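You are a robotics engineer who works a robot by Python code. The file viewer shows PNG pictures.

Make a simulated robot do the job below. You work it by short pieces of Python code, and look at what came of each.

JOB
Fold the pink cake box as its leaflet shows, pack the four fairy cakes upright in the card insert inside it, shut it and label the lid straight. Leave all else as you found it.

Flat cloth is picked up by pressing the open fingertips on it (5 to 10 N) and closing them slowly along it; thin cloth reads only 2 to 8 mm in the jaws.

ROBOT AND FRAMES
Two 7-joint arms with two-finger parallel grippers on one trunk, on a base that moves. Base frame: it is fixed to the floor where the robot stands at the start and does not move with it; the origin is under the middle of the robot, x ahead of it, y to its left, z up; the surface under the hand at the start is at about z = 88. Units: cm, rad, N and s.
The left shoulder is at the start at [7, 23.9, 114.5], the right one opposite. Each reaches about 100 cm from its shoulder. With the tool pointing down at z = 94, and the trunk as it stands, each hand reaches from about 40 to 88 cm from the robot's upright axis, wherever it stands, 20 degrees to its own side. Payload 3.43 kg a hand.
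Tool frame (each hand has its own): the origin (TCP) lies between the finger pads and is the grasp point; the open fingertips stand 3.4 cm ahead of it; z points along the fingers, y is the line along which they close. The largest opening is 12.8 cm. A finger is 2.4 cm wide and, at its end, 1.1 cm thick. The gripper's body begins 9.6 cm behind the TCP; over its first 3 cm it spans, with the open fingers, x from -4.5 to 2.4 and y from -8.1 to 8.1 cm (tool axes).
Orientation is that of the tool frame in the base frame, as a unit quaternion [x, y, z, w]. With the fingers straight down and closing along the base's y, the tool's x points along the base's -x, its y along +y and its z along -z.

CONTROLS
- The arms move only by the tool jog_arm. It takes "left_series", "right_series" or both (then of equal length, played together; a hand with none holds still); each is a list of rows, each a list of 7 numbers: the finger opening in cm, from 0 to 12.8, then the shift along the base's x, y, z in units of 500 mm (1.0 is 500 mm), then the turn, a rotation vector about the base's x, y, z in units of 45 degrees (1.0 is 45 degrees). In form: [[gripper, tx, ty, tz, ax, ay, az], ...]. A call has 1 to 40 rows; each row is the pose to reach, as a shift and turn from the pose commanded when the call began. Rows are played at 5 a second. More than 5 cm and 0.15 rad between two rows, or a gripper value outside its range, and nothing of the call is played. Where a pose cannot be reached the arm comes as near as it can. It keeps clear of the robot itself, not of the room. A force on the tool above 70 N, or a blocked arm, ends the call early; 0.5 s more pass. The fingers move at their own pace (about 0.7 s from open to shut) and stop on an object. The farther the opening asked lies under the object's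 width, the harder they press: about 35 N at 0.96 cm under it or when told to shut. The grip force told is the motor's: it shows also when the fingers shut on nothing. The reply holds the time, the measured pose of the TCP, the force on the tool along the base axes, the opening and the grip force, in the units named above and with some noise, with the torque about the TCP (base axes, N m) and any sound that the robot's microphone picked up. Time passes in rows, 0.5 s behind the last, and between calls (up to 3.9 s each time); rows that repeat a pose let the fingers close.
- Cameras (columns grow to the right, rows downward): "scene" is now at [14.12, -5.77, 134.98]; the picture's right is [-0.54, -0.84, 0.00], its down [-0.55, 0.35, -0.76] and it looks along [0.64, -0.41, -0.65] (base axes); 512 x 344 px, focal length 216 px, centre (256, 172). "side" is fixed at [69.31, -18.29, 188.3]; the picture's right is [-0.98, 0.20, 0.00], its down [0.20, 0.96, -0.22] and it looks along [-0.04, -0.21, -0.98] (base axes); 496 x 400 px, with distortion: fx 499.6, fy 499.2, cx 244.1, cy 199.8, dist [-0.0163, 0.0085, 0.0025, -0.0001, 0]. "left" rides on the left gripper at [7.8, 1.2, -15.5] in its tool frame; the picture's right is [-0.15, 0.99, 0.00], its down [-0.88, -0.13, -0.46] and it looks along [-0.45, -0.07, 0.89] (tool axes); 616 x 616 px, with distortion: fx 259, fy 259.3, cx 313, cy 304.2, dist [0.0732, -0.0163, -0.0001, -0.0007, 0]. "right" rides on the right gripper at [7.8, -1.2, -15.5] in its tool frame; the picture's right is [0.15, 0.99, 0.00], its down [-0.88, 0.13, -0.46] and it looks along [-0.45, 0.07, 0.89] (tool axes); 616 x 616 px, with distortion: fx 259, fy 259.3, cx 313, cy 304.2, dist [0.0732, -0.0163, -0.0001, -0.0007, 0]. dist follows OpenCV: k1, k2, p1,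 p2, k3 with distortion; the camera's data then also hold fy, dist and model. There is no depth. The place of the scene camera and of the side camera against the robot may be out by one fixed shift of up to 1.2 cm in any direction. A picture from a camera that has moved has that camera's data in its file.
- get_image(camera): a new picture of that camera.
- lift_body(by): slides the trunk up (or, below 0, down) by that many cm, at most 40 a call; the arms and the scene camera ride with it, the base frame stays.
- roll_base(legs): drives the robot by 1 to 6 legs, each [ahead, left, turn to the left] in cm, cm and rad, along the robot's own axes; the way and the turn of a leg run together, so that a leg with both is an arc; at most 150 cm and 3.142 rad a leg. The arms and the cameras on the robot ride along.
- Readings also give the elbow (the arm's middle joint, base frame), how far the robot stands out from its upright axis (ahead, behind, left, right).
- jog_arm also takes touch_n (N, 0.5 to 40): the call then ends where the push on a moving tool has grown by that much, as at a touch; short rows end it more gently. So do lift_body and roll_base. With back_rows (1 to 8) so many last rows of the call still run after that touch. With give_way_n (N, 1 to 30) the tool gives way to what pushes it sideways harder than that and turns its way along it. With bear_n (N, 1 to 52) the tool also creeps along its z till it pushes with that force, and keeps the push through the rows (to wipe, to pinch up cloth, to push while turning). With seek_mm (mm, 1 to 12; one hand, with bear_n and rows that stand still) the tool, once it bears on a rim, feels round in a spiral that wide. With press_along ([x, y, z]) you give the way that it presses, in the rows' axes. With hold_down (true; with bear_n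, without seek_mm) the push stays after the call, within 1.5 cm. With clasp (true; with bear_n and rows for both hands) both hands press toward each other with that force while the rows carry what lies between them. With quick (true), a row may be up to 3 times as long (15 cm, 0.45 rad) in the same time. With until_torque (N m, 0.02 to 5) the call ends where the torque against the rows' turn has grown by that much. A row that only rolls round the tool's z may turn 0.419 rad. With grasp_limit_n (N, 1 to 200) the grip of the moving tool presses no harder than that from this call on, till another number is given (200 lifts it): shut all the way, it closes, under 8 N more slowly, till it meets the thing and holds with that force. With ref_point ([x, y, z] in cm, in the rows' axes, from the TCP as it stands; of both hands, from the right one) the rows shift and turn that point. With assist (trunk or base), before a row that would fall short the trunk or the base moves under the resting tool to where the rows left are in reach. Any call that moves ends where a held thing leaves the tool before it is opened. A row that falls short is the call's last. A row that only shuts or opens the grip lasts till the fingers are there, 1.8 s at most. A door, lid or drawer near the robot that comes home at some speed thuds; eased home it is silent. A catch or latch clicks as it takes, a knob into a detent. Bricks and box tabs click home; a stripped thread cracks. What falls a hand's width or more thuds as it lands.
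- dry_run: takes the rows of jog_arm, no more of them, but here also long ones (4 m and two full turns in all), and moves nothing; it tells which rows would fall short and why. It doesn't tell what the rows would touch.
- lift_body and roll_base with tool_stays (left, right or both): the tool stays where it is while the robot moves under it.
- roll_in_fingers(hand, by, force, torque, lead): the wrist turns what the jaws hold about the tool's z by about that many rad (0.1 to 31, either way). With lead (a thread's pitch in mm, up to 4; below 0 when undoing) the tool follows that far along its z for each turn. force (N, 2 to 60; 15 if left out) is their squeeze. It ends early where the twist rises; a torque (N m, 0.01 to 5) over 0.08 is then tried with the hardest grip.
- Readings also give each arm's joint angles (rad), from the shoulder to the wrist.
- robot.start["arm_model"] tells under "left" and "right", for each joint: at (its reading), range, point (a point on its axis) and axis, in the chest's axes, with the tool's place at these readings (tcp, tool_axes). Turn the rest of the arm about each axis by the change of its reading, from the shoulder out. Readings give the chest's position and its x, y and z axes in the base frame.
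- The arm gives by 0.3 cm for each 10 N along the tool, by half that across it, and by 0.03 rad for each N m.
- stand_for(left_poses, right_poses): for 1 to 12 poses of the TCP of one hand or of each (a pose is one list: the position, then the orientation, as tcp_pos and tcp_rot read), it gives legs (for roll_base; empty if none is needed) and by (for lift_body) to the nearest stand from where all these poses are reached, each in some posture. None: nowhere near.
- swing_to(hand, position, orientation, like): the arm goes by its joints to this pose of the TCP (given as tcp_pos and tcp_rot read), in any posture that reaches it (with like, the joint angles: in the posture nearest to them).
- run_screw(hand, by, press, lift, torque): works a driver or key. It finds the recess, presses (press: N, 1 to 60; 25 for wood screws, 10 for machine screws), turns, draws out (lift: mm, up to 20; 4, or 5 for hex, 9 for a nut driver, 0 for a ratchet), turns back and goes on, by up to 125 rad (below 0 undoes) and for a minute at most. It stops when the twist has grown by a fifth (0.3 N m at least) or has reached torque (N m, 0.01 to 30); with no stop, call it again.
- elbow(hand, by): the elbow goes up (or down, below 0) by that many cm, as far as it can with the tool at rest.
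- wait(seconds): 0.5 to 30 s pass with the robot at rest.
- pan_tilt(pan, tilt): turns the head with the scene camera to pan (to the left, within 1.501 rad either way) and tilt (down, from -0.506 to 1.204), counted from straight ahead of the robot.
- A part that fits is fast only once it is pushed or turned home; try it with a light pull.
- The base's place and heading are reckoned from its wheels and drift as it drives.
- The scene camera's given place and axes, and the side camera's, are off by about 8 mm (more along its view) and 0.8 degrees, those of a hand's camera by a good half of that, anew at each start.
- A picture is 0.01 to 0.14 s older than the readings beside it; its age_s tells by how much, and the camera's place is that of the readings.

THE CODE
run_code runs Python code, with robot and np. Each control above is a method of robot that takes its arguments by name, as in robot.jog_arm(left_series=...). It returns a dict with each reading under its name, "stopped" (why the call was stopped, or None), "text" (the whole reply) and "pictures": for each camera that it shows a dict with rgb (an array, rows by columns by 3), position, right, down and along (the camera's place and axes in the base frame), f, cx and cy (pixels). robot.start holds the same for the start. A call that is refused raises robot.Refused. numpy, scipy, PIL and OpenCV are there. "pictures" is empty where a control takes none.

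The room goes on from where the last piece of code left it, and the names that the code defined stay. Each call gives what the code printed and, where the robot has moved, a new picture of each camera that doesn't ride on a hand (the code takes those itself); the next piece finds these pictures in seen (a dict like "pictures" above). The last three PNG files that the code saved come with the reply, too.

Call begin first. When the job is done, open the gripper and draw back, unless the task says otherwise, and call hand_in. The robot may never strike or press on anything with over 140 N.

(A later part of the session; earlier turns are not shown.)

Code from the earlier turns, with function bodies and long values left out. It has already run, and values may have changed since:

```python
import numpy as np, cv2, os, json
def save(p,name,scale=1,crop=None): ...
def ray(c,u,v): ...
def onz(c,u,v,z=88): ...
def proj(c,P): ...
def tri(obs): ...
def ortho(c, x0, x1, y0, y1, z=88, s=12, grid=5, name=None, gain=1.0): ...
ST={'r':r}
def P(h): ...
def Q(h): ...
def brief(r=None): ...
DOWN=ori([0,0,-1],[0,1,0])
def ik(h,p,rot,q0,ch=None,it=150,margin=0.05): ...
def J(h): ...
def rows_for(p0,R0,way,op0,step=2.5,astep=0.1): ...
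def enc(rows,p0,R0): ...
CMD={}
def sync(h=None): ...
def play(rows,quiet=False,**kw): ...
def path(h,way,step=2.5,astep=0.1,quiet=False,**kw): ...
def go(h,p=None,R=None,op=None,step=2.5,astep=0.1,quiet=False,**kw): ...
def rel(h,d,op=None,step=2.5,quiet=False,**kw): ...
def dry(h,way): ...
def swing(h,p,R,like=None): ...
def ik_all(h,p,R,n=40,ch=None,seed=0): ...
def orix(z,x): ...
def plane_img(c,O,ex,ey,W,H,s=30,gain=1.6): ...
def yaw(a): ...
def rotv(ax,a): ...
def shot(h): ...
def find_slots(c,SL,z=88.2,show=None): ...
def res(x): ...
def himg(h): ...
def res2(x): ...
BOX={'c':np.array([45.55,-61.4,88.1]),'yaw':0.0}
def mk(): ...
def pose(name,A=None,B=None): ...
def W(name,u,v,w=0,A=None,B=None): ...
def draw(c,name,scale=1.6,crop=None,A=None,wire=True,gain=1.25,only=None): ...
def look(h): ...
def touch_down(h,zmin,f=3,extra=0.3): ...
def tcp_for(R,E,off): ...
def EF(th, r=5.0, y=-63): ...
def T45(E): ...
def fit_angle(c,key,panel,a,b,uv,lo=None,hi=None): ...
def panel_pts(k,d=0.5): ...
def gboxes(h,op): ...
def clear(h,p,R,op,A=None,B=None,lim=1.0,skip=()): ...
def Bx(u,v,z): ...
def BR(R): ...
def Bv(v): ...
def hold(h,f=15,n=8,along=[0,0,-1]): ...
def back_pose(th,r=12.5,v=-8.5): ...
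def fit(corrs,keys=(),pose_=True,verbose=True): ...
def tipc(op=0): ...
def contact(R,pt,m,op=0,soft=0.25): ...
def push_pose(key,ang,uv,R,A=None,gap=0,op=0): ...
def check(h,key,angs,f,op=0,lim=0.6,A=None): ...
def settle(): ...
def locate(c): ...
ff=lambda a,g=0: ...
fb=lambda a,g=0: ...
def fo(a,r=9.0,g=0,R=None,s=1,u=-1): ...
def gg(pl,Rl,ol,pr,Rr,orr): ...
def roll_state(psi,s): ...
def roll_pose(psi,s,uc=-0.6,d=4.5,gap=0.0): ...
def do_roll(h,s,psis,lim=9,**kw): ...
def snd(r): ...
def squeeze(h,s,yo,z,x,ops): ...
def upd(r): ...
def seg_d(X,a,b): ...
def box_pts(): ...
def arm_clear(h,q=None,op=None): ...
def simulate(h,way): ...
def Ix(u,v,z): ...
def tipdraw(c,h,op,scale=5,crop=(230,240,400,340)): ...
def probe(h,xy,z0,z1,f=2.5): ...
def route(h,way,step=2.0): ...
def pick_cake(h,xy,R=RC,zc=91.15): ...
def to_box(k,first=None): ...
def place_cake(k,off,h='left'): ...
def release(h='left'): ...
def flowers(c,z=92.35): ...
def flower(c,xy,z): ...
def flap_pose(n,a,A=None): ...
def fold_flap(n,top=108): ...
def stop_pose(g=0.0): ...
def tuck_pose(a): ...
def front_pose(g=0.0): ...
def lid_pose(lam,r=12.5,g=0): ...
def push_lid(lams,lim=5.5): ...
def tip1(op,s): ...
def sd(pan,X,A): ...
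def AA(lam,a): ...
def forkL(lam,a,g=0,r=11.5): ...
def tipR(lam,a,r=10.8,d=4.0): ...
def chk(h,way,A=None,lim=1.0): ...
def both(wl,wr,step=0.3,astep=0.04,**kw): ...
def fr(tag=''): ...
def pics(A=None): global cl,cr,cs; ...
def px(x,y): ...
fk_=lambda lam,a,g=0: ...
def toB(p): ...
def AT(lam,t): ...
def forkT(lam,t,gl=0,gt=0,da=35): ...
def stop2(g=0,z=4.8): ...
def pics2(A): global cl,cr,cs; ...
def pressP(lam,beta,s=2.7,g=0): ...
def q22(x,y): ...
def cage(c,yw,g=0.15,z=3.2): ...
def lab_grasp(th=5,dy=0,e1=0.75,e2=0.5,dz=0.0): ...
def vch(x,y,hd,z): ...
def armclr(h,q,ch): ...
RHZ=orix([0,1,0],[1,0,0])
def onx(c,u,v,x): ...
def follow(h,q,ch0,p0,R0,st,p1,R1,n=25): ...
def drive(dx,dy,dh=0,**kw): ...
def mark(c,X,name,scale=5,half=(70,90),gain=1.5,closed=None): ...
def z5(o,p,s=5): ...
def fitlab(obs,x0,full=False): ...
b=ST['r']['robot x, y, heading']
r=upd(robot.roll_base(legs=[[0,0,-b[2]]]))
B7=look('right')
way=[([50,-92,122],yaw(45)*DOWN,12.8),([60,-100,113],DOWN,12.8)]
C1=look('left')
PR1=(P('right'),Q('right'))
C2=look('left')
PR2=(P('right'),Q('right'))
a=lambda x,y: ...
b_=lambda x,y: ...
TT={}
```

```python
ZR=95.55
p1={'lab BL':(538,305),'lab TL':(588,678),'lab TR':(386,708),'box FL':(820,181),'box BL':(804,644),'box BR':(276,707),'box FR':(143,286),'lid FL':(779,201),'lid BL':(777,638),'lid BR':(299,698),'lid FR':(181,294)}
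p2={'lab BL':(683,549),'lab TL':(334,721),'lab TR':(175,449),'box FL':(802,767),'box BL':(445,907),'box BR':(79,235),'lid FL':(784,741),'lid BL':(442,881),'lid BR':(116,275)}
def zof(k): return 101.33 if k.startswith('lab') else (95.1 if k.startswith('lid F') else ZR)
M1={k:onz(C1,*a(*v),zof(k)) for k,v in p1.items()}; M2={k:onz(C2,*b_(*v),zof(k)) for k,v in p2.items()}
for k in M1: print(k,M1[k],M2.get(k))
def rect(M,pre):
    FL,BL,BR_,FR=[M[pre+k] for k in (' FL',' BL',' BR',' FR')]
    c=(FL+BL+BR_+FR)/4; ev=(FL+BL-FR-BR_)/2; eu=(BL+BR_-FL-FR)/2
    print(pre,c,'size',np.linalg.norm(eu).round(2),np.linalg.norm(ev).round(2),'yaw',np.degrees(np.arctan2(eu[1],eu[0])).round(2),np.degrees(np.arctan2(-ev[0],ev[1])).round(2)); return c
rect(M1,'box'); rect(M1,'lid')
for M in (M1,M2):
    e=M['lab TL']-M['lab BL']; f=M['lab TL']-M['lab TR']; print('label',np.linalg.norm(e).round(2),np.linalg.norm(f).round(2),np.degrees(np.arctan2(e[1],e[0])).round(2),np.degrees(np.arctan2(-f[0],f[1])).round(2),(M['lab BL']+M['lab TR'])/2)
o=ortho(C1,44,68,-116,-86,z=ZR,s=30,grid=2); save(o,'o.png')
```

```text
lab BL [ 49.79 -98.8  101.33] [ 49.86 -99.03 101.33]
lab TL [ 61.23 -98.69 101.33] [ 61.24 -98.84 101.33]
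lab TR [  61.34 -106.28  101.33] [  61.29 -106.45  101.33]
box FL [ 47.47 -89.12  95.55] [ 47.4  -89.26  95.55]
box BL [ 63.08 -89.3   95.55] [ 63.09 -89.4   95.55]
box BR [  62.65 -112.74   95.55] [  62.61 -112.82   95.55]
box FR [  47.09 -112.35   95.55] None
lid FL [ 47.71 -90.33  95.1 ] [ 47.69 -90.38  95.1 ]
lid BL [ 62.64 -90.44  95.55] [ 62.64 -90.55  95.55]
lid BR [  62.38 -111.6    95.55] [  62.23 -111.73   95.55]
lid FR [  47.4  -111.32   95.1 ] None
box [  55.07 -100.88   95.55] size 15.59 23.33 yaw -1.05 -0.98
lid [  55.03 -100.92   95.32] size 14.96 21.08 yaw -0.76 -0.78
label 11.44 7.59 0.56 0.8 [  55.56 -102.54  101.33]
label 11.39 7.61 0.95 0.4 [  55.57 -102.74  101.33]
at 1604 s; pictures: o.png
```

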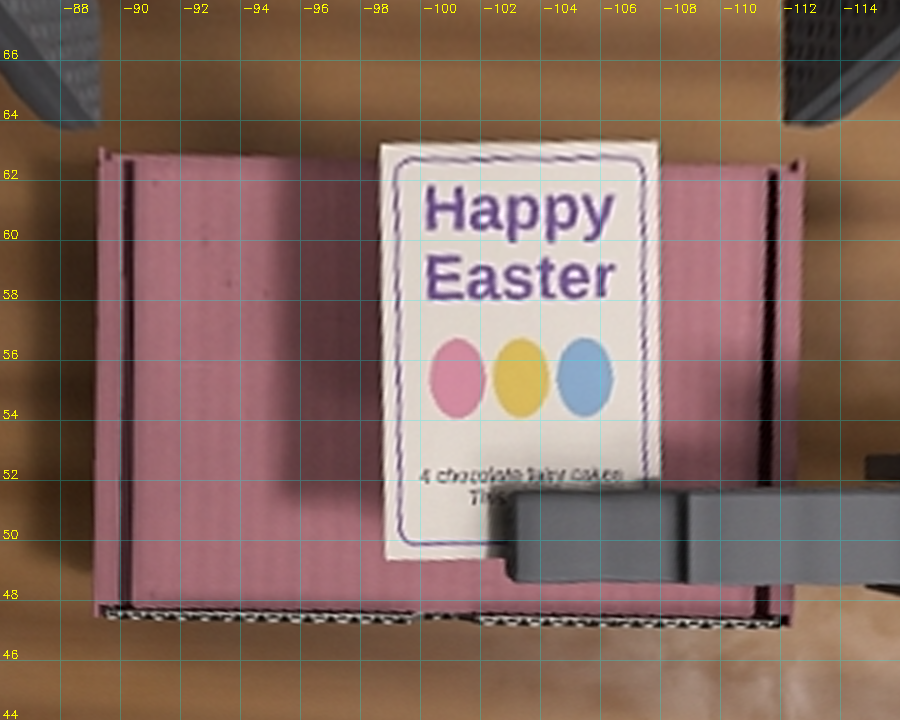

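```python
BOX['c']=np.array([55.07,-100.9,88.15]); BOX['yaw']=-0.95
pR,RR_=PR1
for q in ((456,197),(410,290)):
    u,v=z5((200,20),q,3); o=RHZ.inv().apply(np.array(B7['position'])-np.array([51.91,-109.78,106.12])); d=RHZ.inv().apply(ray(B7,u,v)); print('far corner in tool',o+d*(10.85-o[0])/d[0])
E0=(M1['lab TL']+M1['lab TR'])/2
Et=RR_.inv().apply(E0-pR); Et[1]=0; print('far edge in tool',Et)
LYAW=0.68-np.degrees((RR_*RHZ.inv()).as_rotvec()[2])   # label yaw relative to the tool
EU,EV=5.70,-1.96
def place(phi,h,du=0,dv=0,dyaw=0):
    R_=yaw(BOX['yaw']+dyaw)*rotv([0,1,0],phi)*yaw(-LYAW)*RHZ
    return Bx(EU+du,EV+dv,7.5+h)-R_.apply(Et),R_
p,R_=place(15,0.7); print(p,clear('right',*place(15,0),0,lim=1.5))
go('right',p+[0,0,1.5],R_,step=0.6,astep=0.05,quiet=True); go('right',p,R_,step=0.3,touch_n=3,quiet=True); fr()
RP=BR(DOWN); pP=Bx(EU-1.0+1.2,EV,7.5+3.4)
way=[(pP+[0,3,12],RP,4.0),(pP+[0,0,4],RP,4.0)]
print(gg(pP,RP,4,*place(15,0),0)); route('left',way,step=1.5); upd(robot.wait(seconds=0.6))
C3=look('left'); B8=look('right')
draw(C3,'l.png',scale=3,crop=(110,0,520,340),wire=False,gain=1.0); draw(B8,'r.png',scale=3,crop=(200,20,500,360),wire=False,gain=1.2)
```

```text
far corner in tool [10.85  0.03  0.4 ]
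far corner in tool [10.85  0.02  8.72]
far edge in tool [10.85  0.    3.04]
[  50.18 -105.7    99.02] [('fin+', 'lid', 0.76), ('fin+', 'FeR', 0.98), ('fin+', 'oR', 0.4), ('fin+', 'sR', 0.41), ('fin+', 'iR', 0.4), ('fin+', 'fR', 0.78)]
 L [-0.4 -0.5 -0.3] R [0.8 0.1 0. ] None
(6.7, 'rightbody', 'body')
at 1614 s; pictures: scene, side, l.png, r.png
```

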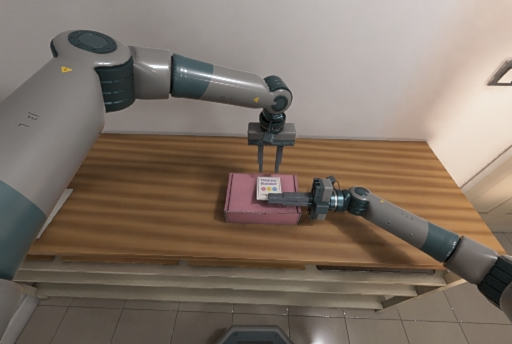

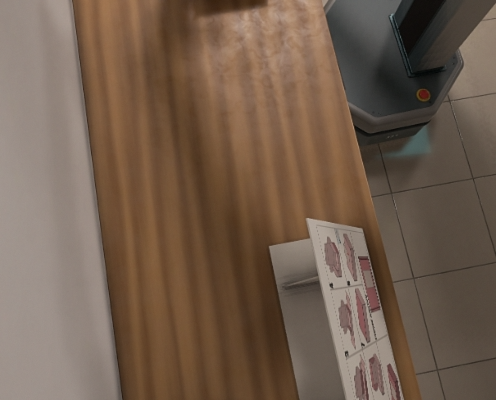

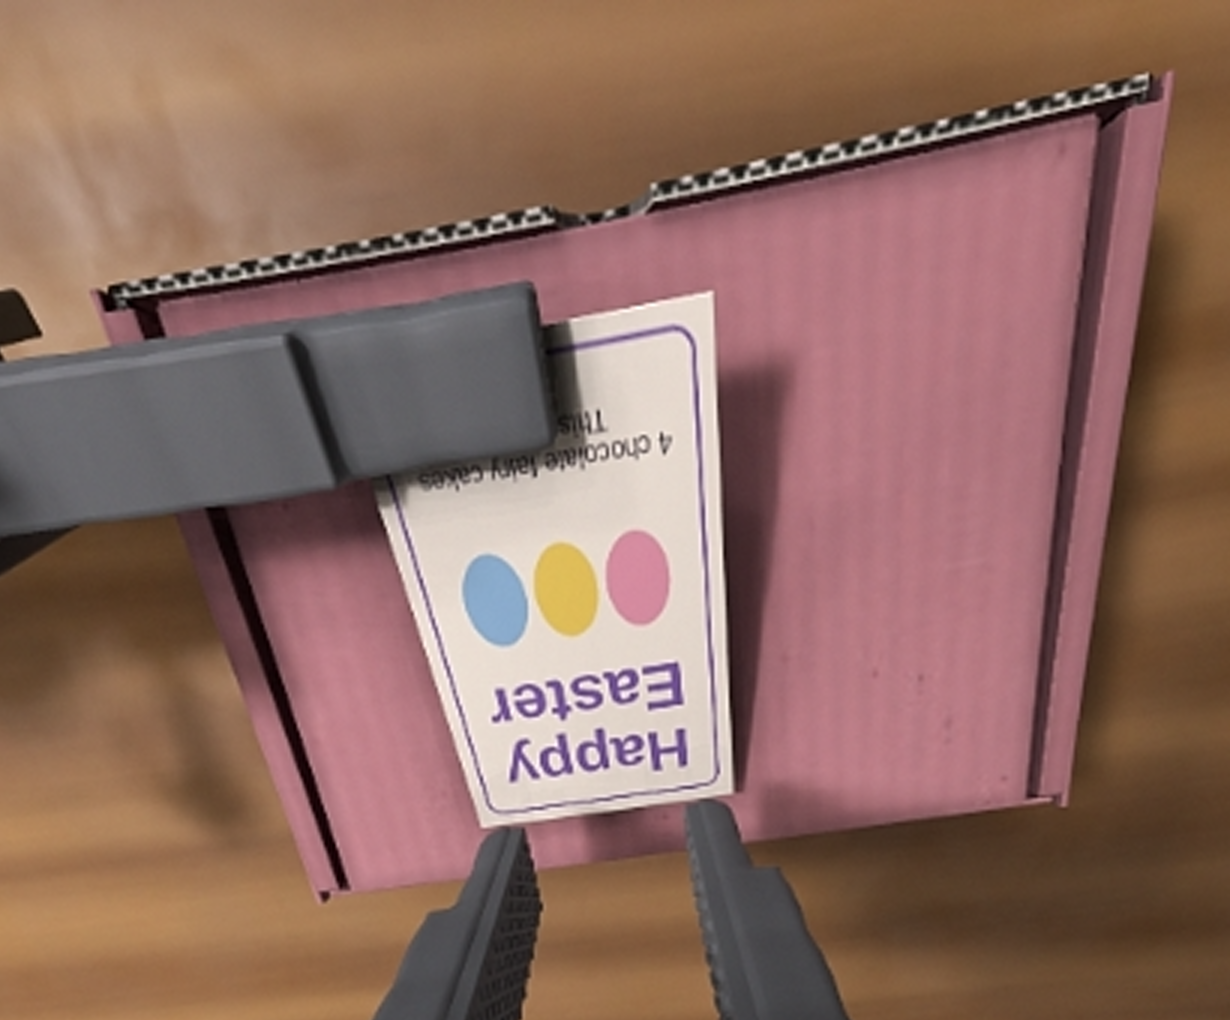

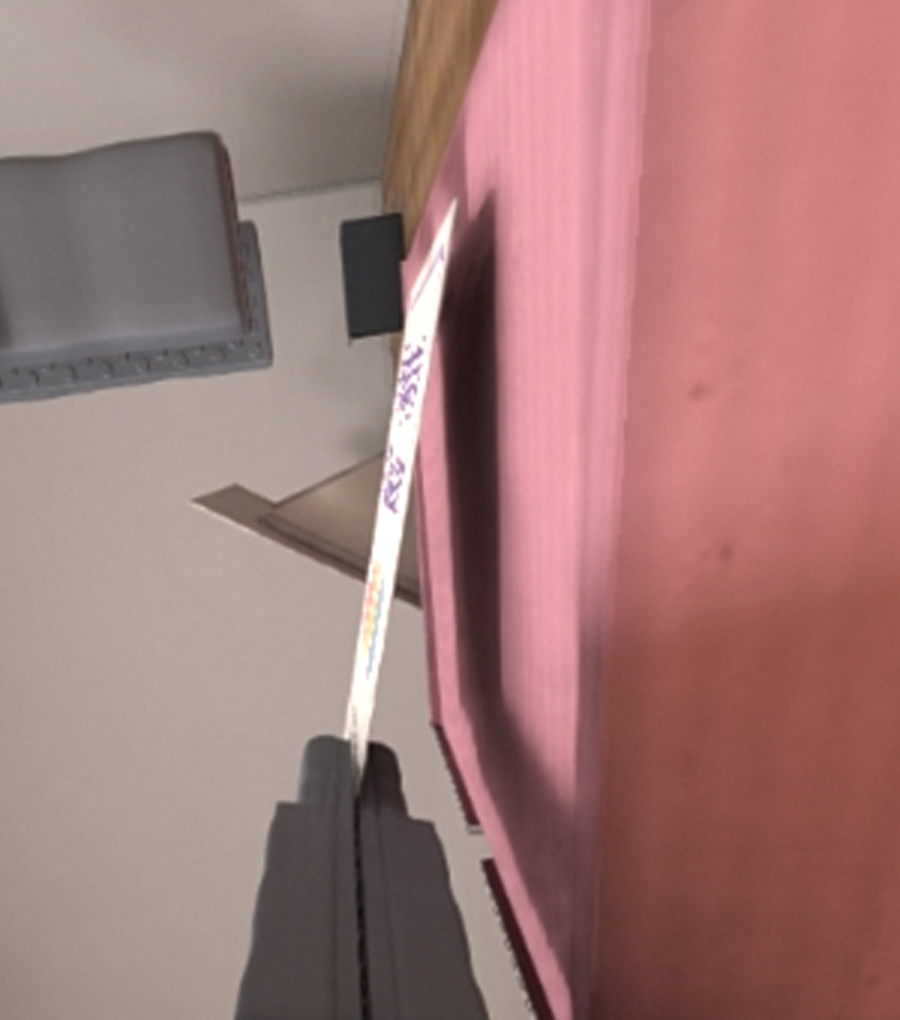

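```python
a=lambda x,y: z5((110,0),(x,y),3)
pR,RR_=P('right'),Q('right'); Ew=pR+RR_.apply(Et); print('far edge by kinematics',Ew,toB(Ew))
n=RR_.apply([0,1,0])
def onpl(c,u,v,p0,n): r=ray(c,u,v); o=np.array(c['position']); return o+r*((p0-o)@n)/(r@n)
p3={'box FL':(1174,71),'box BL':(1068,806),'box BR':(321,902),'box FR':(90,289),'lid FL':(1097,114),'lid BL':(1030,799),'lid BR':(351,890),'lid FR':(157,300)}
M3={k:onz(C3,*a(*v),zof(k)) for k,v in p3.items()}
cb=rect(M3,'box'); rect(M3,'lid')
for k,v in {'lab BL':(713,291),'lab TL':(735,794),'lab TR':(481,828)}.items(): M3[k]=onpl(C3,*a(*v),pR,n)
for k in M3: print(k,toB(M3[k]))
e=M3['lab TL']-M3['lab BL']; f=M3['lab TL']-M3['lab TR']; print('label',np.linalg.norm(e).round(2),np.linalg.norm(f).round(2),np.degrees(np.arctan2(e[1],e[0])).round(2),np.degrees(np.arctan2(-f[0],f[1])).round(2))
```

```text
far edge by kinematics [  60.8  -103.04   96.07] [ 5.77 -2.04  8.07]
box [  54.99 -100.9    95.55] size 15.7 23.51 yaw -0.66 -1.08
lid [  54.95 -100.91   95.32] size 15.09 21.2 yaw -0.7 -0.98
box FL [-7.93 11.67  7.55]
box BL [ 7.82 11.83  7.55]
box BR [  7.72 -11.76   7.55]
box FR [ -7.93 -11.75   7.55]
lid FL [-7.65 10.47  7.1 ]
lid BL [ 7.43 10.71  7.55]
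lid BR [  7.43 -10.67   7.55]
lid FR [ -7.67 -10.55   7.1 ]
lab BL [-5.48  1.79 11.03]
lab TL [5.74 1.89 8.09]
lab TR [ 5.72 -5.89  8.07]
label 11.6 7.79 -0.4 -1.09
at 1614 s; pictures: none, as the robot has not moved
```

```python
p,R_=place(15,0.10,du=-0.1,dyaw=-0.1)
r=go('right',p,R_,step=0.12,touch_n=3,quiet=True); upd(robot.wait(seconds=0.8)); print(r['stopped'],toB(P('right')+Q('right').apply(Et)),ST['r']['right_mean force'],ST['r']['right_moment'])
pP=Bx(5.63-1.0+1.2,EV,7.5+3.4)
go('left',pP+[0,0,0.8],RP,step=0.5,quiet=True)
B9=look('right'); im1=draw(B9,None,scale=3,crop=(240,20,440,320),wire=False,gain=1.2)
r=go('left',pP+[0,0,-0.1],RP,step=0.08,touch_n=2.0,quiet=True); print(r['stopped'],toB(P('left')))
upd(robot.wait(seconds=0.8)); print(toB(P('left')),ST['r']['left_mean force'],ST['r']['right_mean force'],ST['r']['right_moment'])
B10=look('right'); im2=draw(B10,None,scale=3,crop=(240,20,440,320),wire=False,gain=1.2); save(np.hstack([im1,im2]),'r.png')
C4=look('left'); draw(C4,'l.png',scale=2.5,crop=(80,0,560,380),wire=False,gain=1.0)
```

```text
None [ 5.78 -1.86  7.53] [-0.05, 0.11, 0.17] [0.0, 0.0, -0.01]
stopped in row 9 (left hand): the force on the tool changed by as much as was asked; the commanded pose now lies on the row's line, as far along as the tool got [ 5.83 -1.77 11.25]
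[ 5.83 -1.77 11.26] [-0.15, -0.01, 0.73] [-0.26, 0.17, -0.15] [-0.07, 0.03, 0.04]
at 1623 s; pictures: scene, side, r.png, l.png
```

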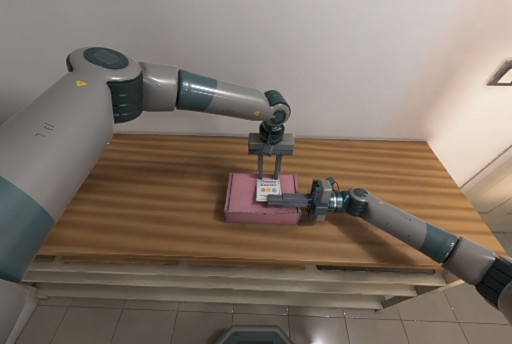

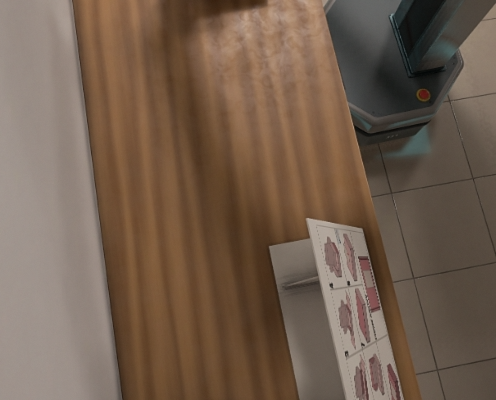

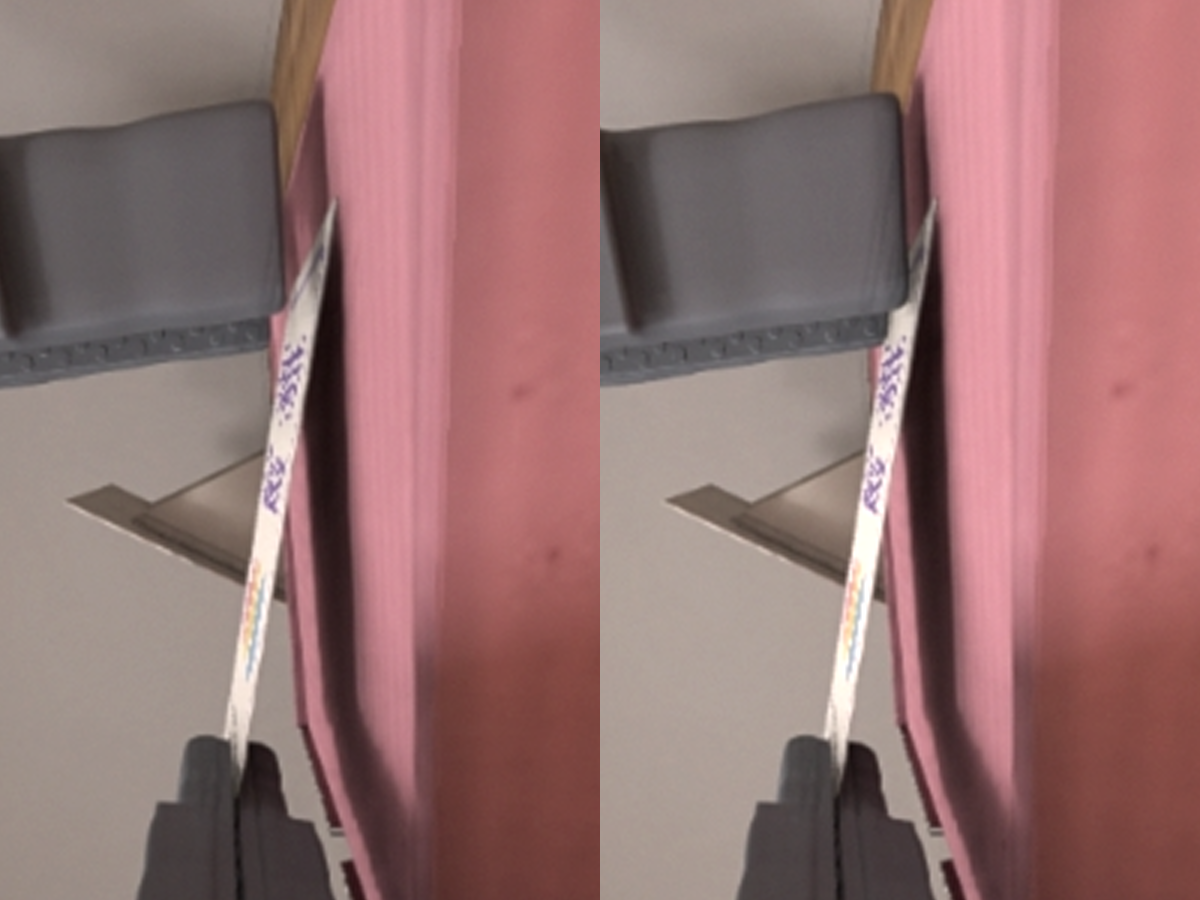

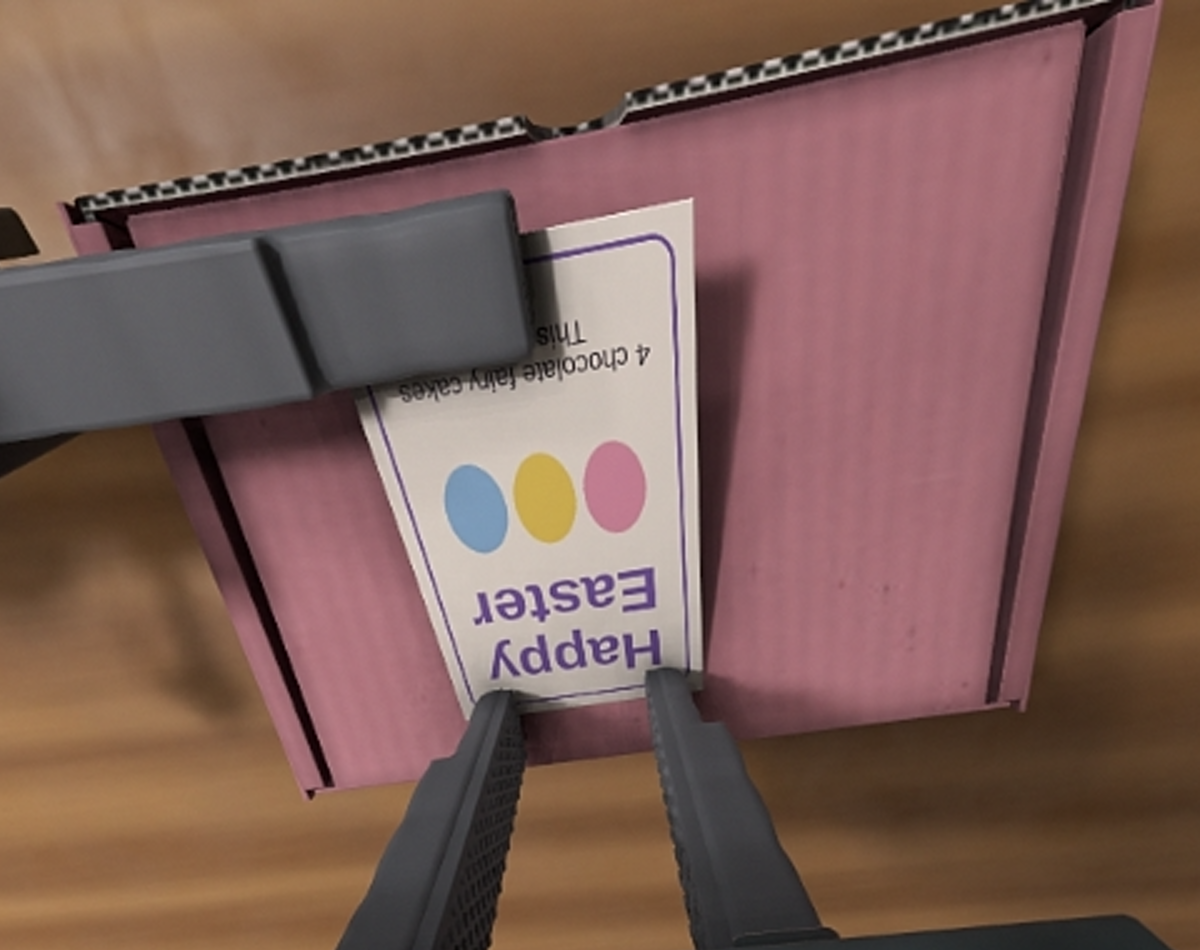

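```python
hold('left',3,n=10); upd(robot.wait(seconds=0.6)); print(toB(P('left')),ST['r']['left_mean force'],ST['r']['right_mean force'],ST['r']['right_moment'])
p,R_=CMD['right']
path('right',[(p+[0,0,0.05],R_,0.5)]*2+[(p+[0,0,0.12],R_,0.5)]*4,quiet=True); fr('opened'); print(ST['r']['right_opening'],toB(P('left')))
B11=look('right'); im1=draw(B11,None,scale=3,crop=(240,20,440,320),wire=False,gain=1.2)
p=CMD['right'][0]; ex=R_.apply([1,0,0])
r=go('right',p-ex*1.2,R_,0.5,step=0.2,quiet=True); fr('out1.2'); 
B12=look('right'); im2=draw(B12,None,scale=3,crop=(240,20,440,320),wire=False,gain=1.2); save(np.hstack([im1,im2]),'r.png')
C5=look('left'); draw(C5,'l.png',scale=2.5,crop=(80,0,560,380),wire=False,gain=1.0)
```

```text
hold [  60.88 -102.78   99.23] [-0.5  0.   3.2] []
[ 5.84 -1.78 11.23] [-0.12, -0.06, 2.75] [0.23, 0.01, -0.25] [-0.09, 0.0, 0.01]
opened L [-0.6  0.6  2.9] R [0.5 1.  0.3] None
0.4 [ 5.85 -1.77 11.22]
out1.2 L [0.5 0.3 2.7] R [ 0.1 -0.4  0.7] None
at 1631 s; pictures: scene, side, r.png, l.png
```

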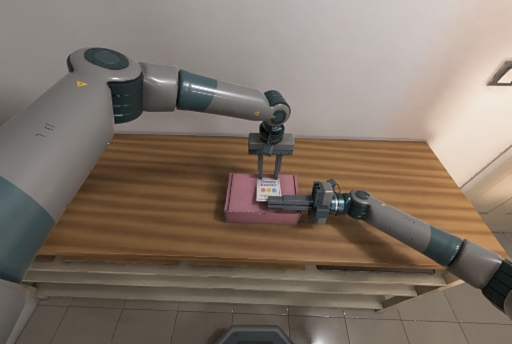

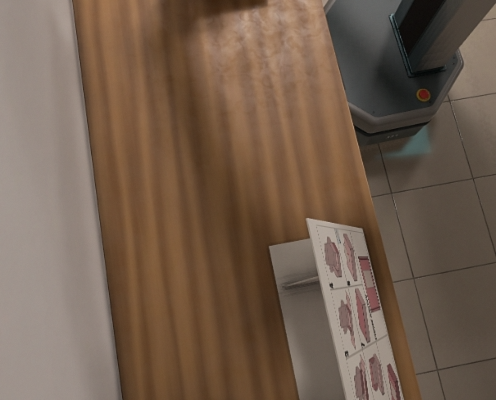

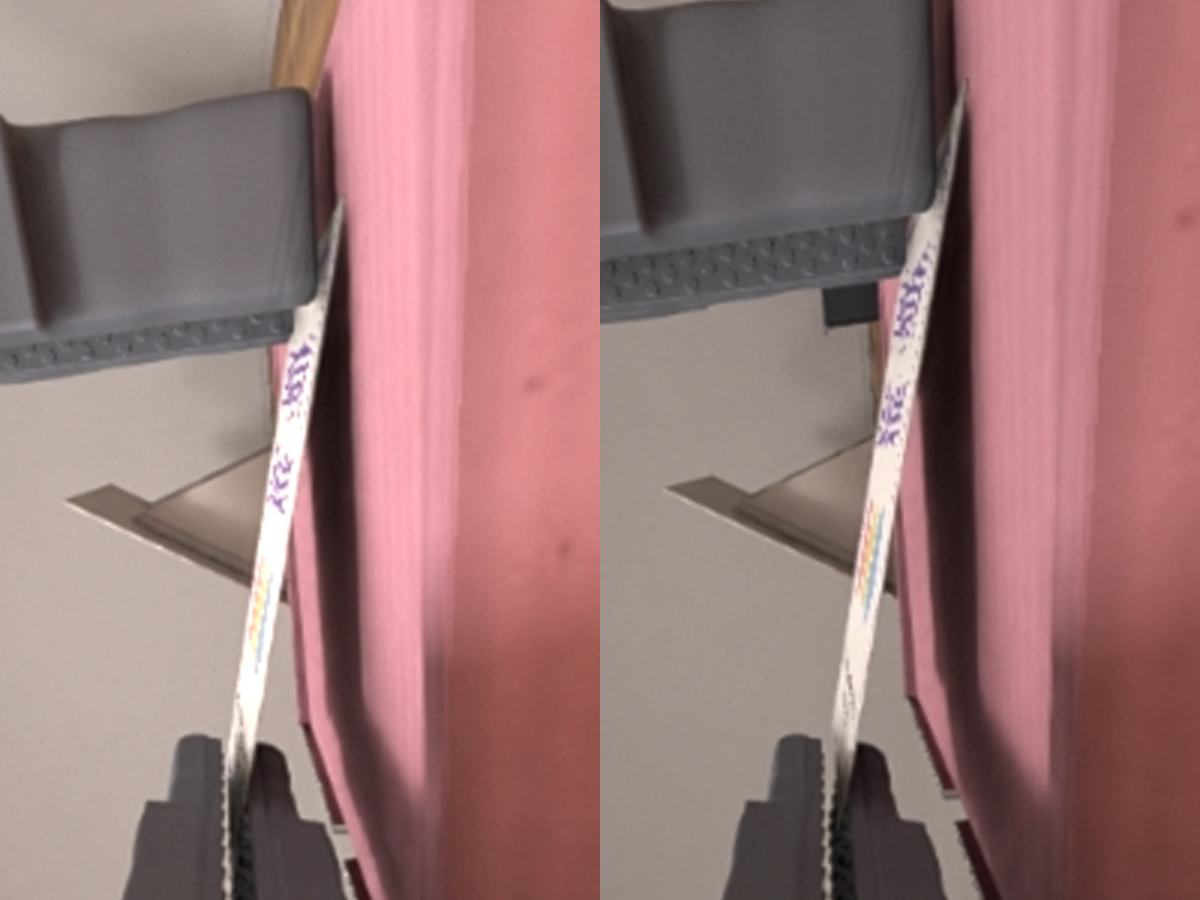

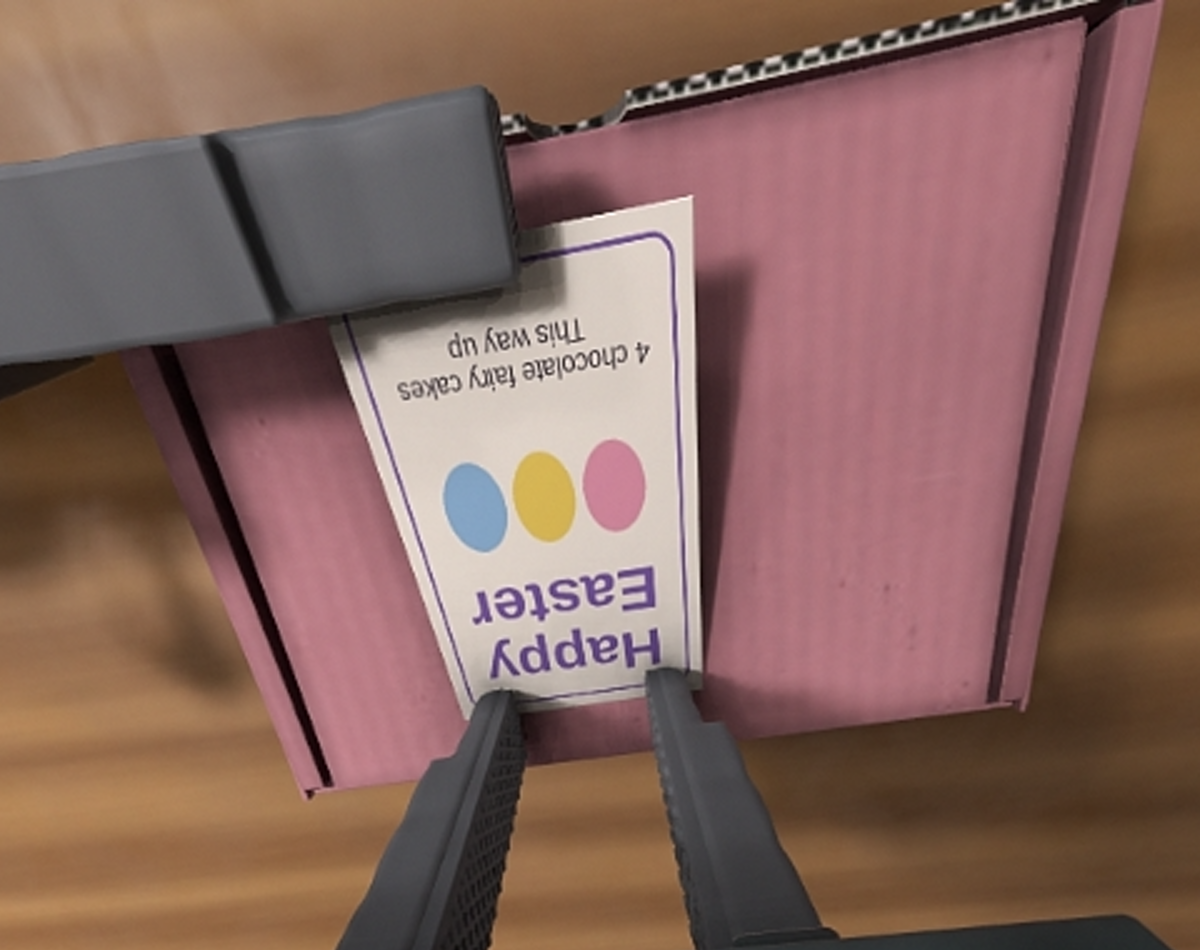

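```python
p,R_=CMD['right']
r=go('right',p+Bv([-1.3,0,-0.1]),R_,0.5,step=0.1,quiet=True); fr('out')
upd(robot.wait(seconds=1.0)); print(toB(P('left')),ST['r']['left_mean force'],ST['r']['right_mean force'])
go('right',p+Bv([-3.5,-3,1.0]),R_,0.5,step=0.5,quiet=True); upd(robot.wait(seconds=0.6)); print(toB(P('left')),ST['r']['left_mean force'])
B12=look('right'); draw(B12,'r.png',scale=3,crop=(240,0,500,320),wire=False,gain=1.2)
C5=look('left'); draw(C5,'l.png',scale=2.5,crop=(80,0,560,380),wire=False,gain=1.0)
```

```text
out L [-0.1  1.2  3.9] R [-0.5 -0.2  0.1] None
[ 5.81 -1.97 10.97] [-0.5, 0.39, 2.99] [0.28, 0.04, 0.12]
[ 5.81 -1.97 10.97] [-0.27, 0.27, 2.7]
at 1639 s; pictures: scene, side, r.png, l.png
```

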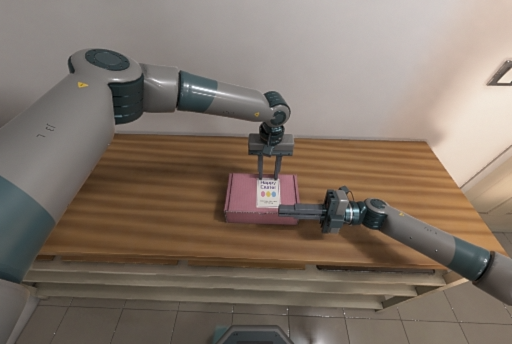

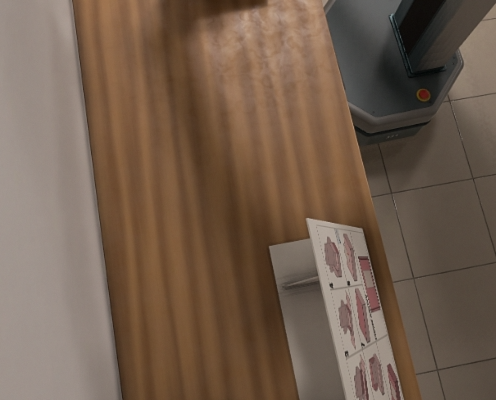

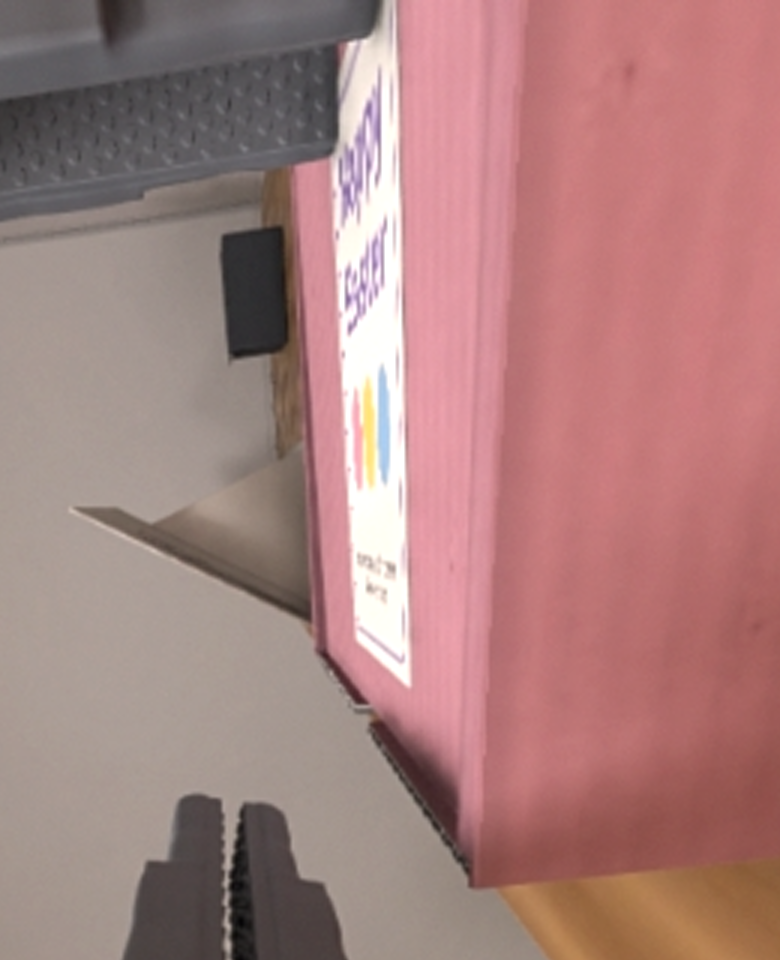

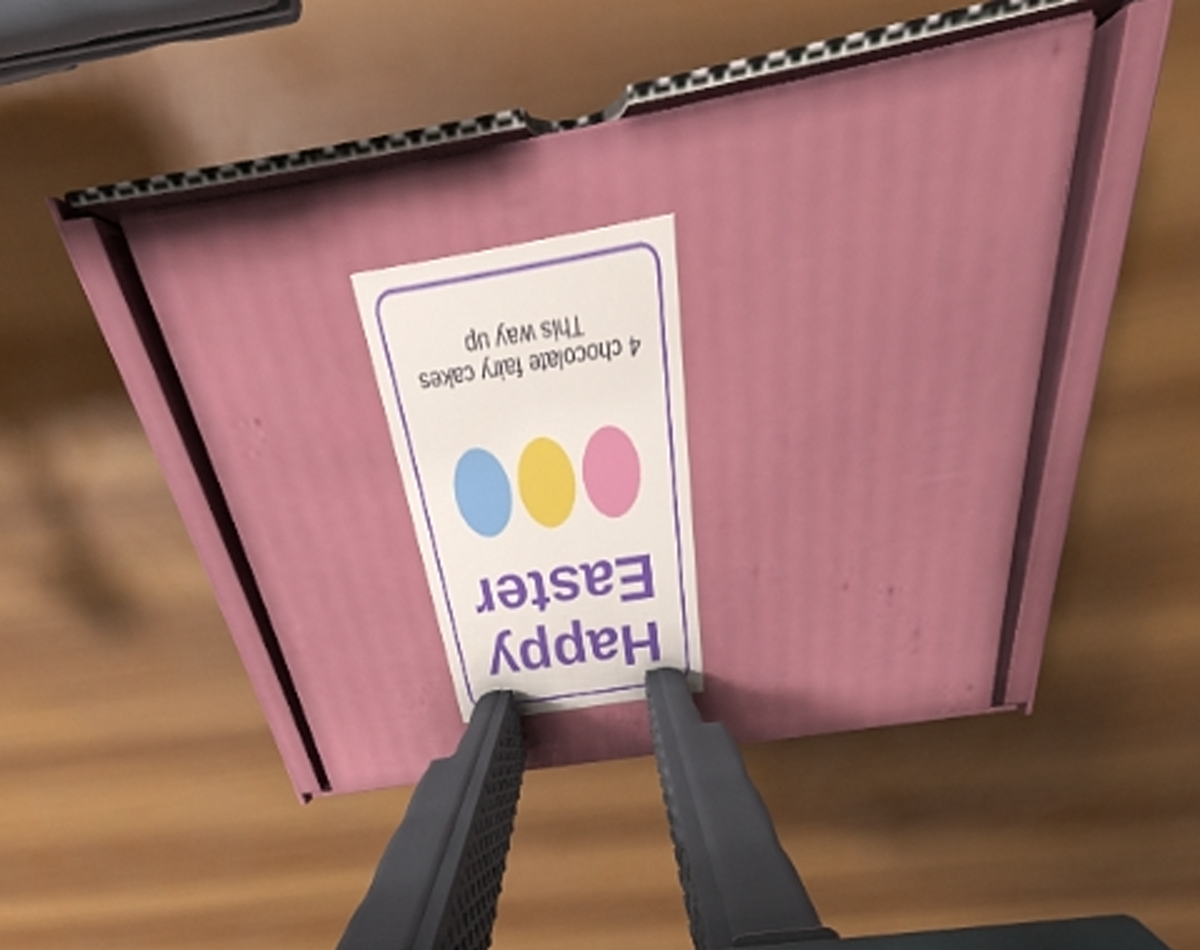

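```python
sync('left'); rel('left',[0,0,1.0],step=0.25,quiet=True); go('left',Bx(7.5,0,18),RP,10,step=1,quiet=True); upd(robot.wait(seconds=0.6))
C6=look('left')
def lidortho(c,s=40):
    u,v=np.meshgrid(np.arange(10*s,-10*s,-1)/s,np.arange(14*s,-14*s,-1)/s,indexing='ij')
    z=7.55-(7.5-np.clip(u,-7.6,7.5))*0.028
    Pp=yaw(BOX['yaw']).apply(np.c_[u.ravel(),v.ravel(),z.ravel()])+np.r_[BOX['c'][:2],88]
    uv=np.nan_to_num(proj(c,Pp),nan=-10).reshape(u.shape+(2,)).astype(np.float32)
    return cv2.remap(c['rgb'],uv[...,0],uv[...,1],cv2.INTER_CUBIC)
def measure(im,s=40):
    g=im[...,1].astype(float); lab=(g>0.5*(np.median(g[350:450,250:350])+np.percentile(g[300:500,520:760],70))).astype(np.uint8)
    lab[:130]=0; lab[680:]=0; lab[:,:400]=0; lab[:,880:]=0
    lab=cv2.morphologyEx(lab,cv2.MORPH_CLOSE,np.ones((15,15),np.uint8))
    c=max(cv2.findContours(lab,cv2.RETR_EXTERNAL,cv2.CHAIN_APPROX_NONE)[0],key=cv2.contourArea); (cx,cy),(w,h),an=cv2.minAreaRect(c)
    print('label centre u,v',round(10-cy/s,2),round(14-cx/s,2),'size',round(w/s,2),round(h/s,2),'angle',round(an,2))
im=lidortho(C6); measure(im); im=im.copy()
for v in (10.6,-10.6,-1.96+3.82,-1.96-3.82): cv2.line(im,(int((14-v)*40),0),(int((14-v)*40),800),(0,255,0),1)
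for u in (7.5,-7.65,5.63,-5.79): cv2.line(im,(0,int((10-u)*40)),(1120,int((10-u)*40)),(0,255,0),1)
save(im,'o.png')
```

```text
label centre u,v -0.16 -1.94 size 7.67 11.52 angle 0.0
at 1643 s; pictures: scene, side, o.png
```

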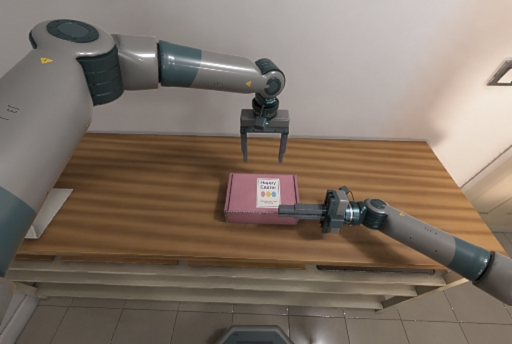

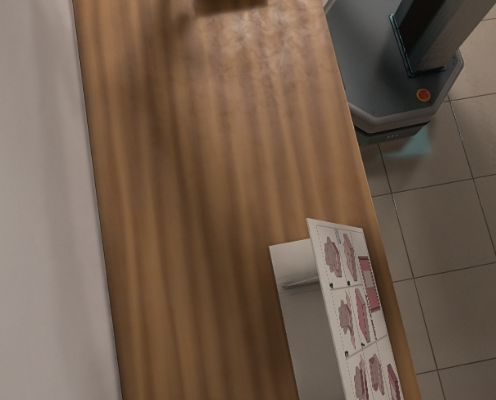

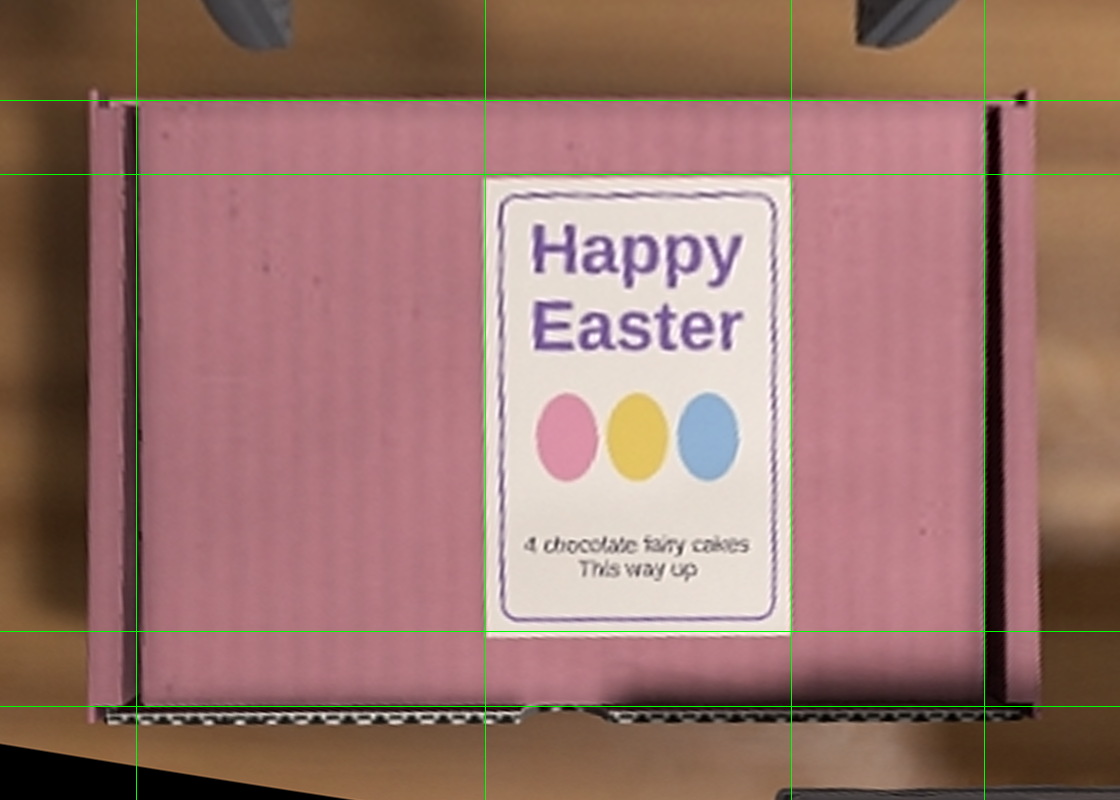

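```python
route('right',[(CMD['right'][0]+[0,-10,8],None,4)],step=1.5)
def ztop(u): return 7.57-(5.8-u)*0.03
def press(u,op,f=8,maxd=0.55):
    go('left',Bx(u,EV,ztop(u)+3.4+0.8),RP,op,step=1.0,quiet=True); path('left',[(None,None,op)]*2,quiet=True)
    out=[]; d=0.0
    while d<maxd:
        d+=0.12
        r=path('left',[(Bx(u,EV,ztop(u)+3.4-d),RP,op)]*4,quiet=True); fz=r.get('left_mean force',r['left_wrist_force'])[2]
        out.append((round(toB(P('left'))[2]-3.4,2),round(fz,1)))
        if fz>f-1.5: break
    upd(robot.wait(seconds=1.0)); print(u,op,out,ST['r']['left_mean force'])
    go('left',Bx(u,EV,ztop(u)+3.4+0.8),RP,op,step=0.4,quiet=True)
for u in (4.2,2.0,0.0): press(u,4.6)
```

```text
4.2 4.6 [(np.float64(7.59), 4.4), (np.float64(7.57), 8.9)] [-1.38, 1.12, 9.23]
2.0 4.6 [(np.float64(7.57), 3.7), (np.float64(7.55), 8.4)] [-2.14, 1.39, 8.76]
0.0 4.6 [(np.float64(7.43), 6.2), (np.float64(7.42), 8.6)] [0.29, 1.64, 8.78]
at 1663 s; pictures: scene, side
```

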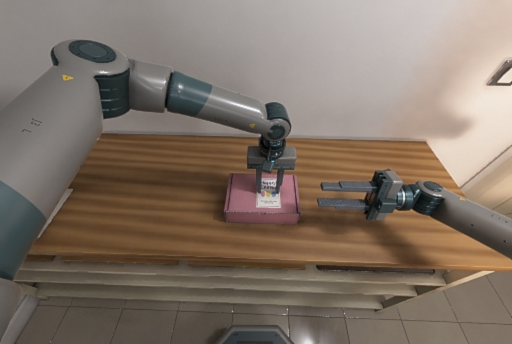

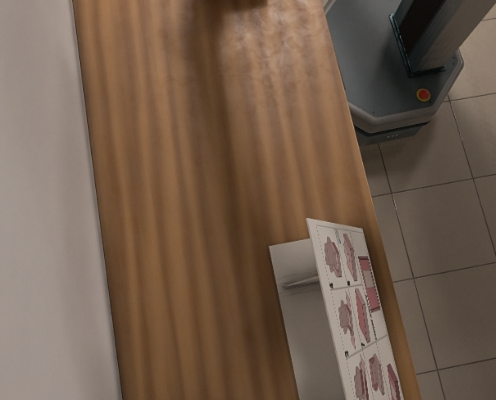

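```python
for u in (-2.2,-4.4): press(u,4.6)
for u in (-4.4,-2.2,0,2.2,4.3): press(u,1.0)
# light rub test
go('left',Bx(2,EV,ztop(2)+3.4+0.6),RP,1.0,step=0.6,quiet=True)
path('left',[(Bx(2,EV,ztop(2)+3.4-0.05),RP,1.0)]*4,quiet=True); print(ST['r']['left_mean force'])
for k in range(1,5):
    r=path('left',[(Bx(2,EV+0.12*k,ztop(2)+3.4-0.05),RP,1.0)]*4,quiet=True); print(toB(P('left')),r['left_mean force'])
rel('left',[0,0,1],step=0.3,quiet=True)
go('left',Bx(7.5,0,18),RP,10,step=1,quiet=True); upd(robot.wait(seconds=0.6)); C7=look('left')
im=lidortho(C7); measure(im); im=im.copy()
for v in (10.6,-10.6,-1.96+3.82,-1.96-3.82): cv2.line(im,(int((14-v)*40),0),(int((14-v)*40),800),(0,255,0),1)
for u in (7.5,-7.65,5.63,-5.79): cv2.line(im,(0,int((10-u)*40)),(1120,int((10-u)*40)),(0,255,0),1)
save(im,'o.png')
```

```text
-2.2 4.6 [(np.float64(7.42), 6.9)] [-1.68, 1.32, 8.15]
-4.4 4.6 [(np.float64(7.33), 4.1), (np.float64(7.31), 9.0)] [-1.71, 1.29, 9.47]
-4.4 1.0 [(np.float64(7.34), 6.5)] [-1.29, 1.0, 7.98]
-2.2 1.0 [(np.float64(7.43), 6.7)] [-1.63, 1.31, 8.12]
0 1.0 [(np.float64(7.32), 6.0), (np.float64(7.31), 9.1)] [-1.45, 1.8, 9.28]
2.2 1.0 [(np.float64(7.52), 3.8), (np.float64(7.5), 8.3)] [-1.77, 1.43, 8.79]
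4.3 1.0 [(np.float64(7.46), 5.2), (np.float64(7.45), 7.3)] [-1.54, 0.86, 7.64]
[0.15, 0.26, 2.93]
[ 2.09 -1.9  10.82] [-0.58, -1.13, 4.39]
[ 2.04 -1.7  10.76] [0.44, -1.69, 3.17]
[ 2.04 -1.69 10.76] [-0.09, -1.35, 2.83]
[ 2.03 -1.5  10.86] [-0.05, -1.88, 2.9]
label centre u,v -0.21 -1.96 size 11.47 7.67 angle 90.0
at 1708 s; pictures: scene, side, o.png
```

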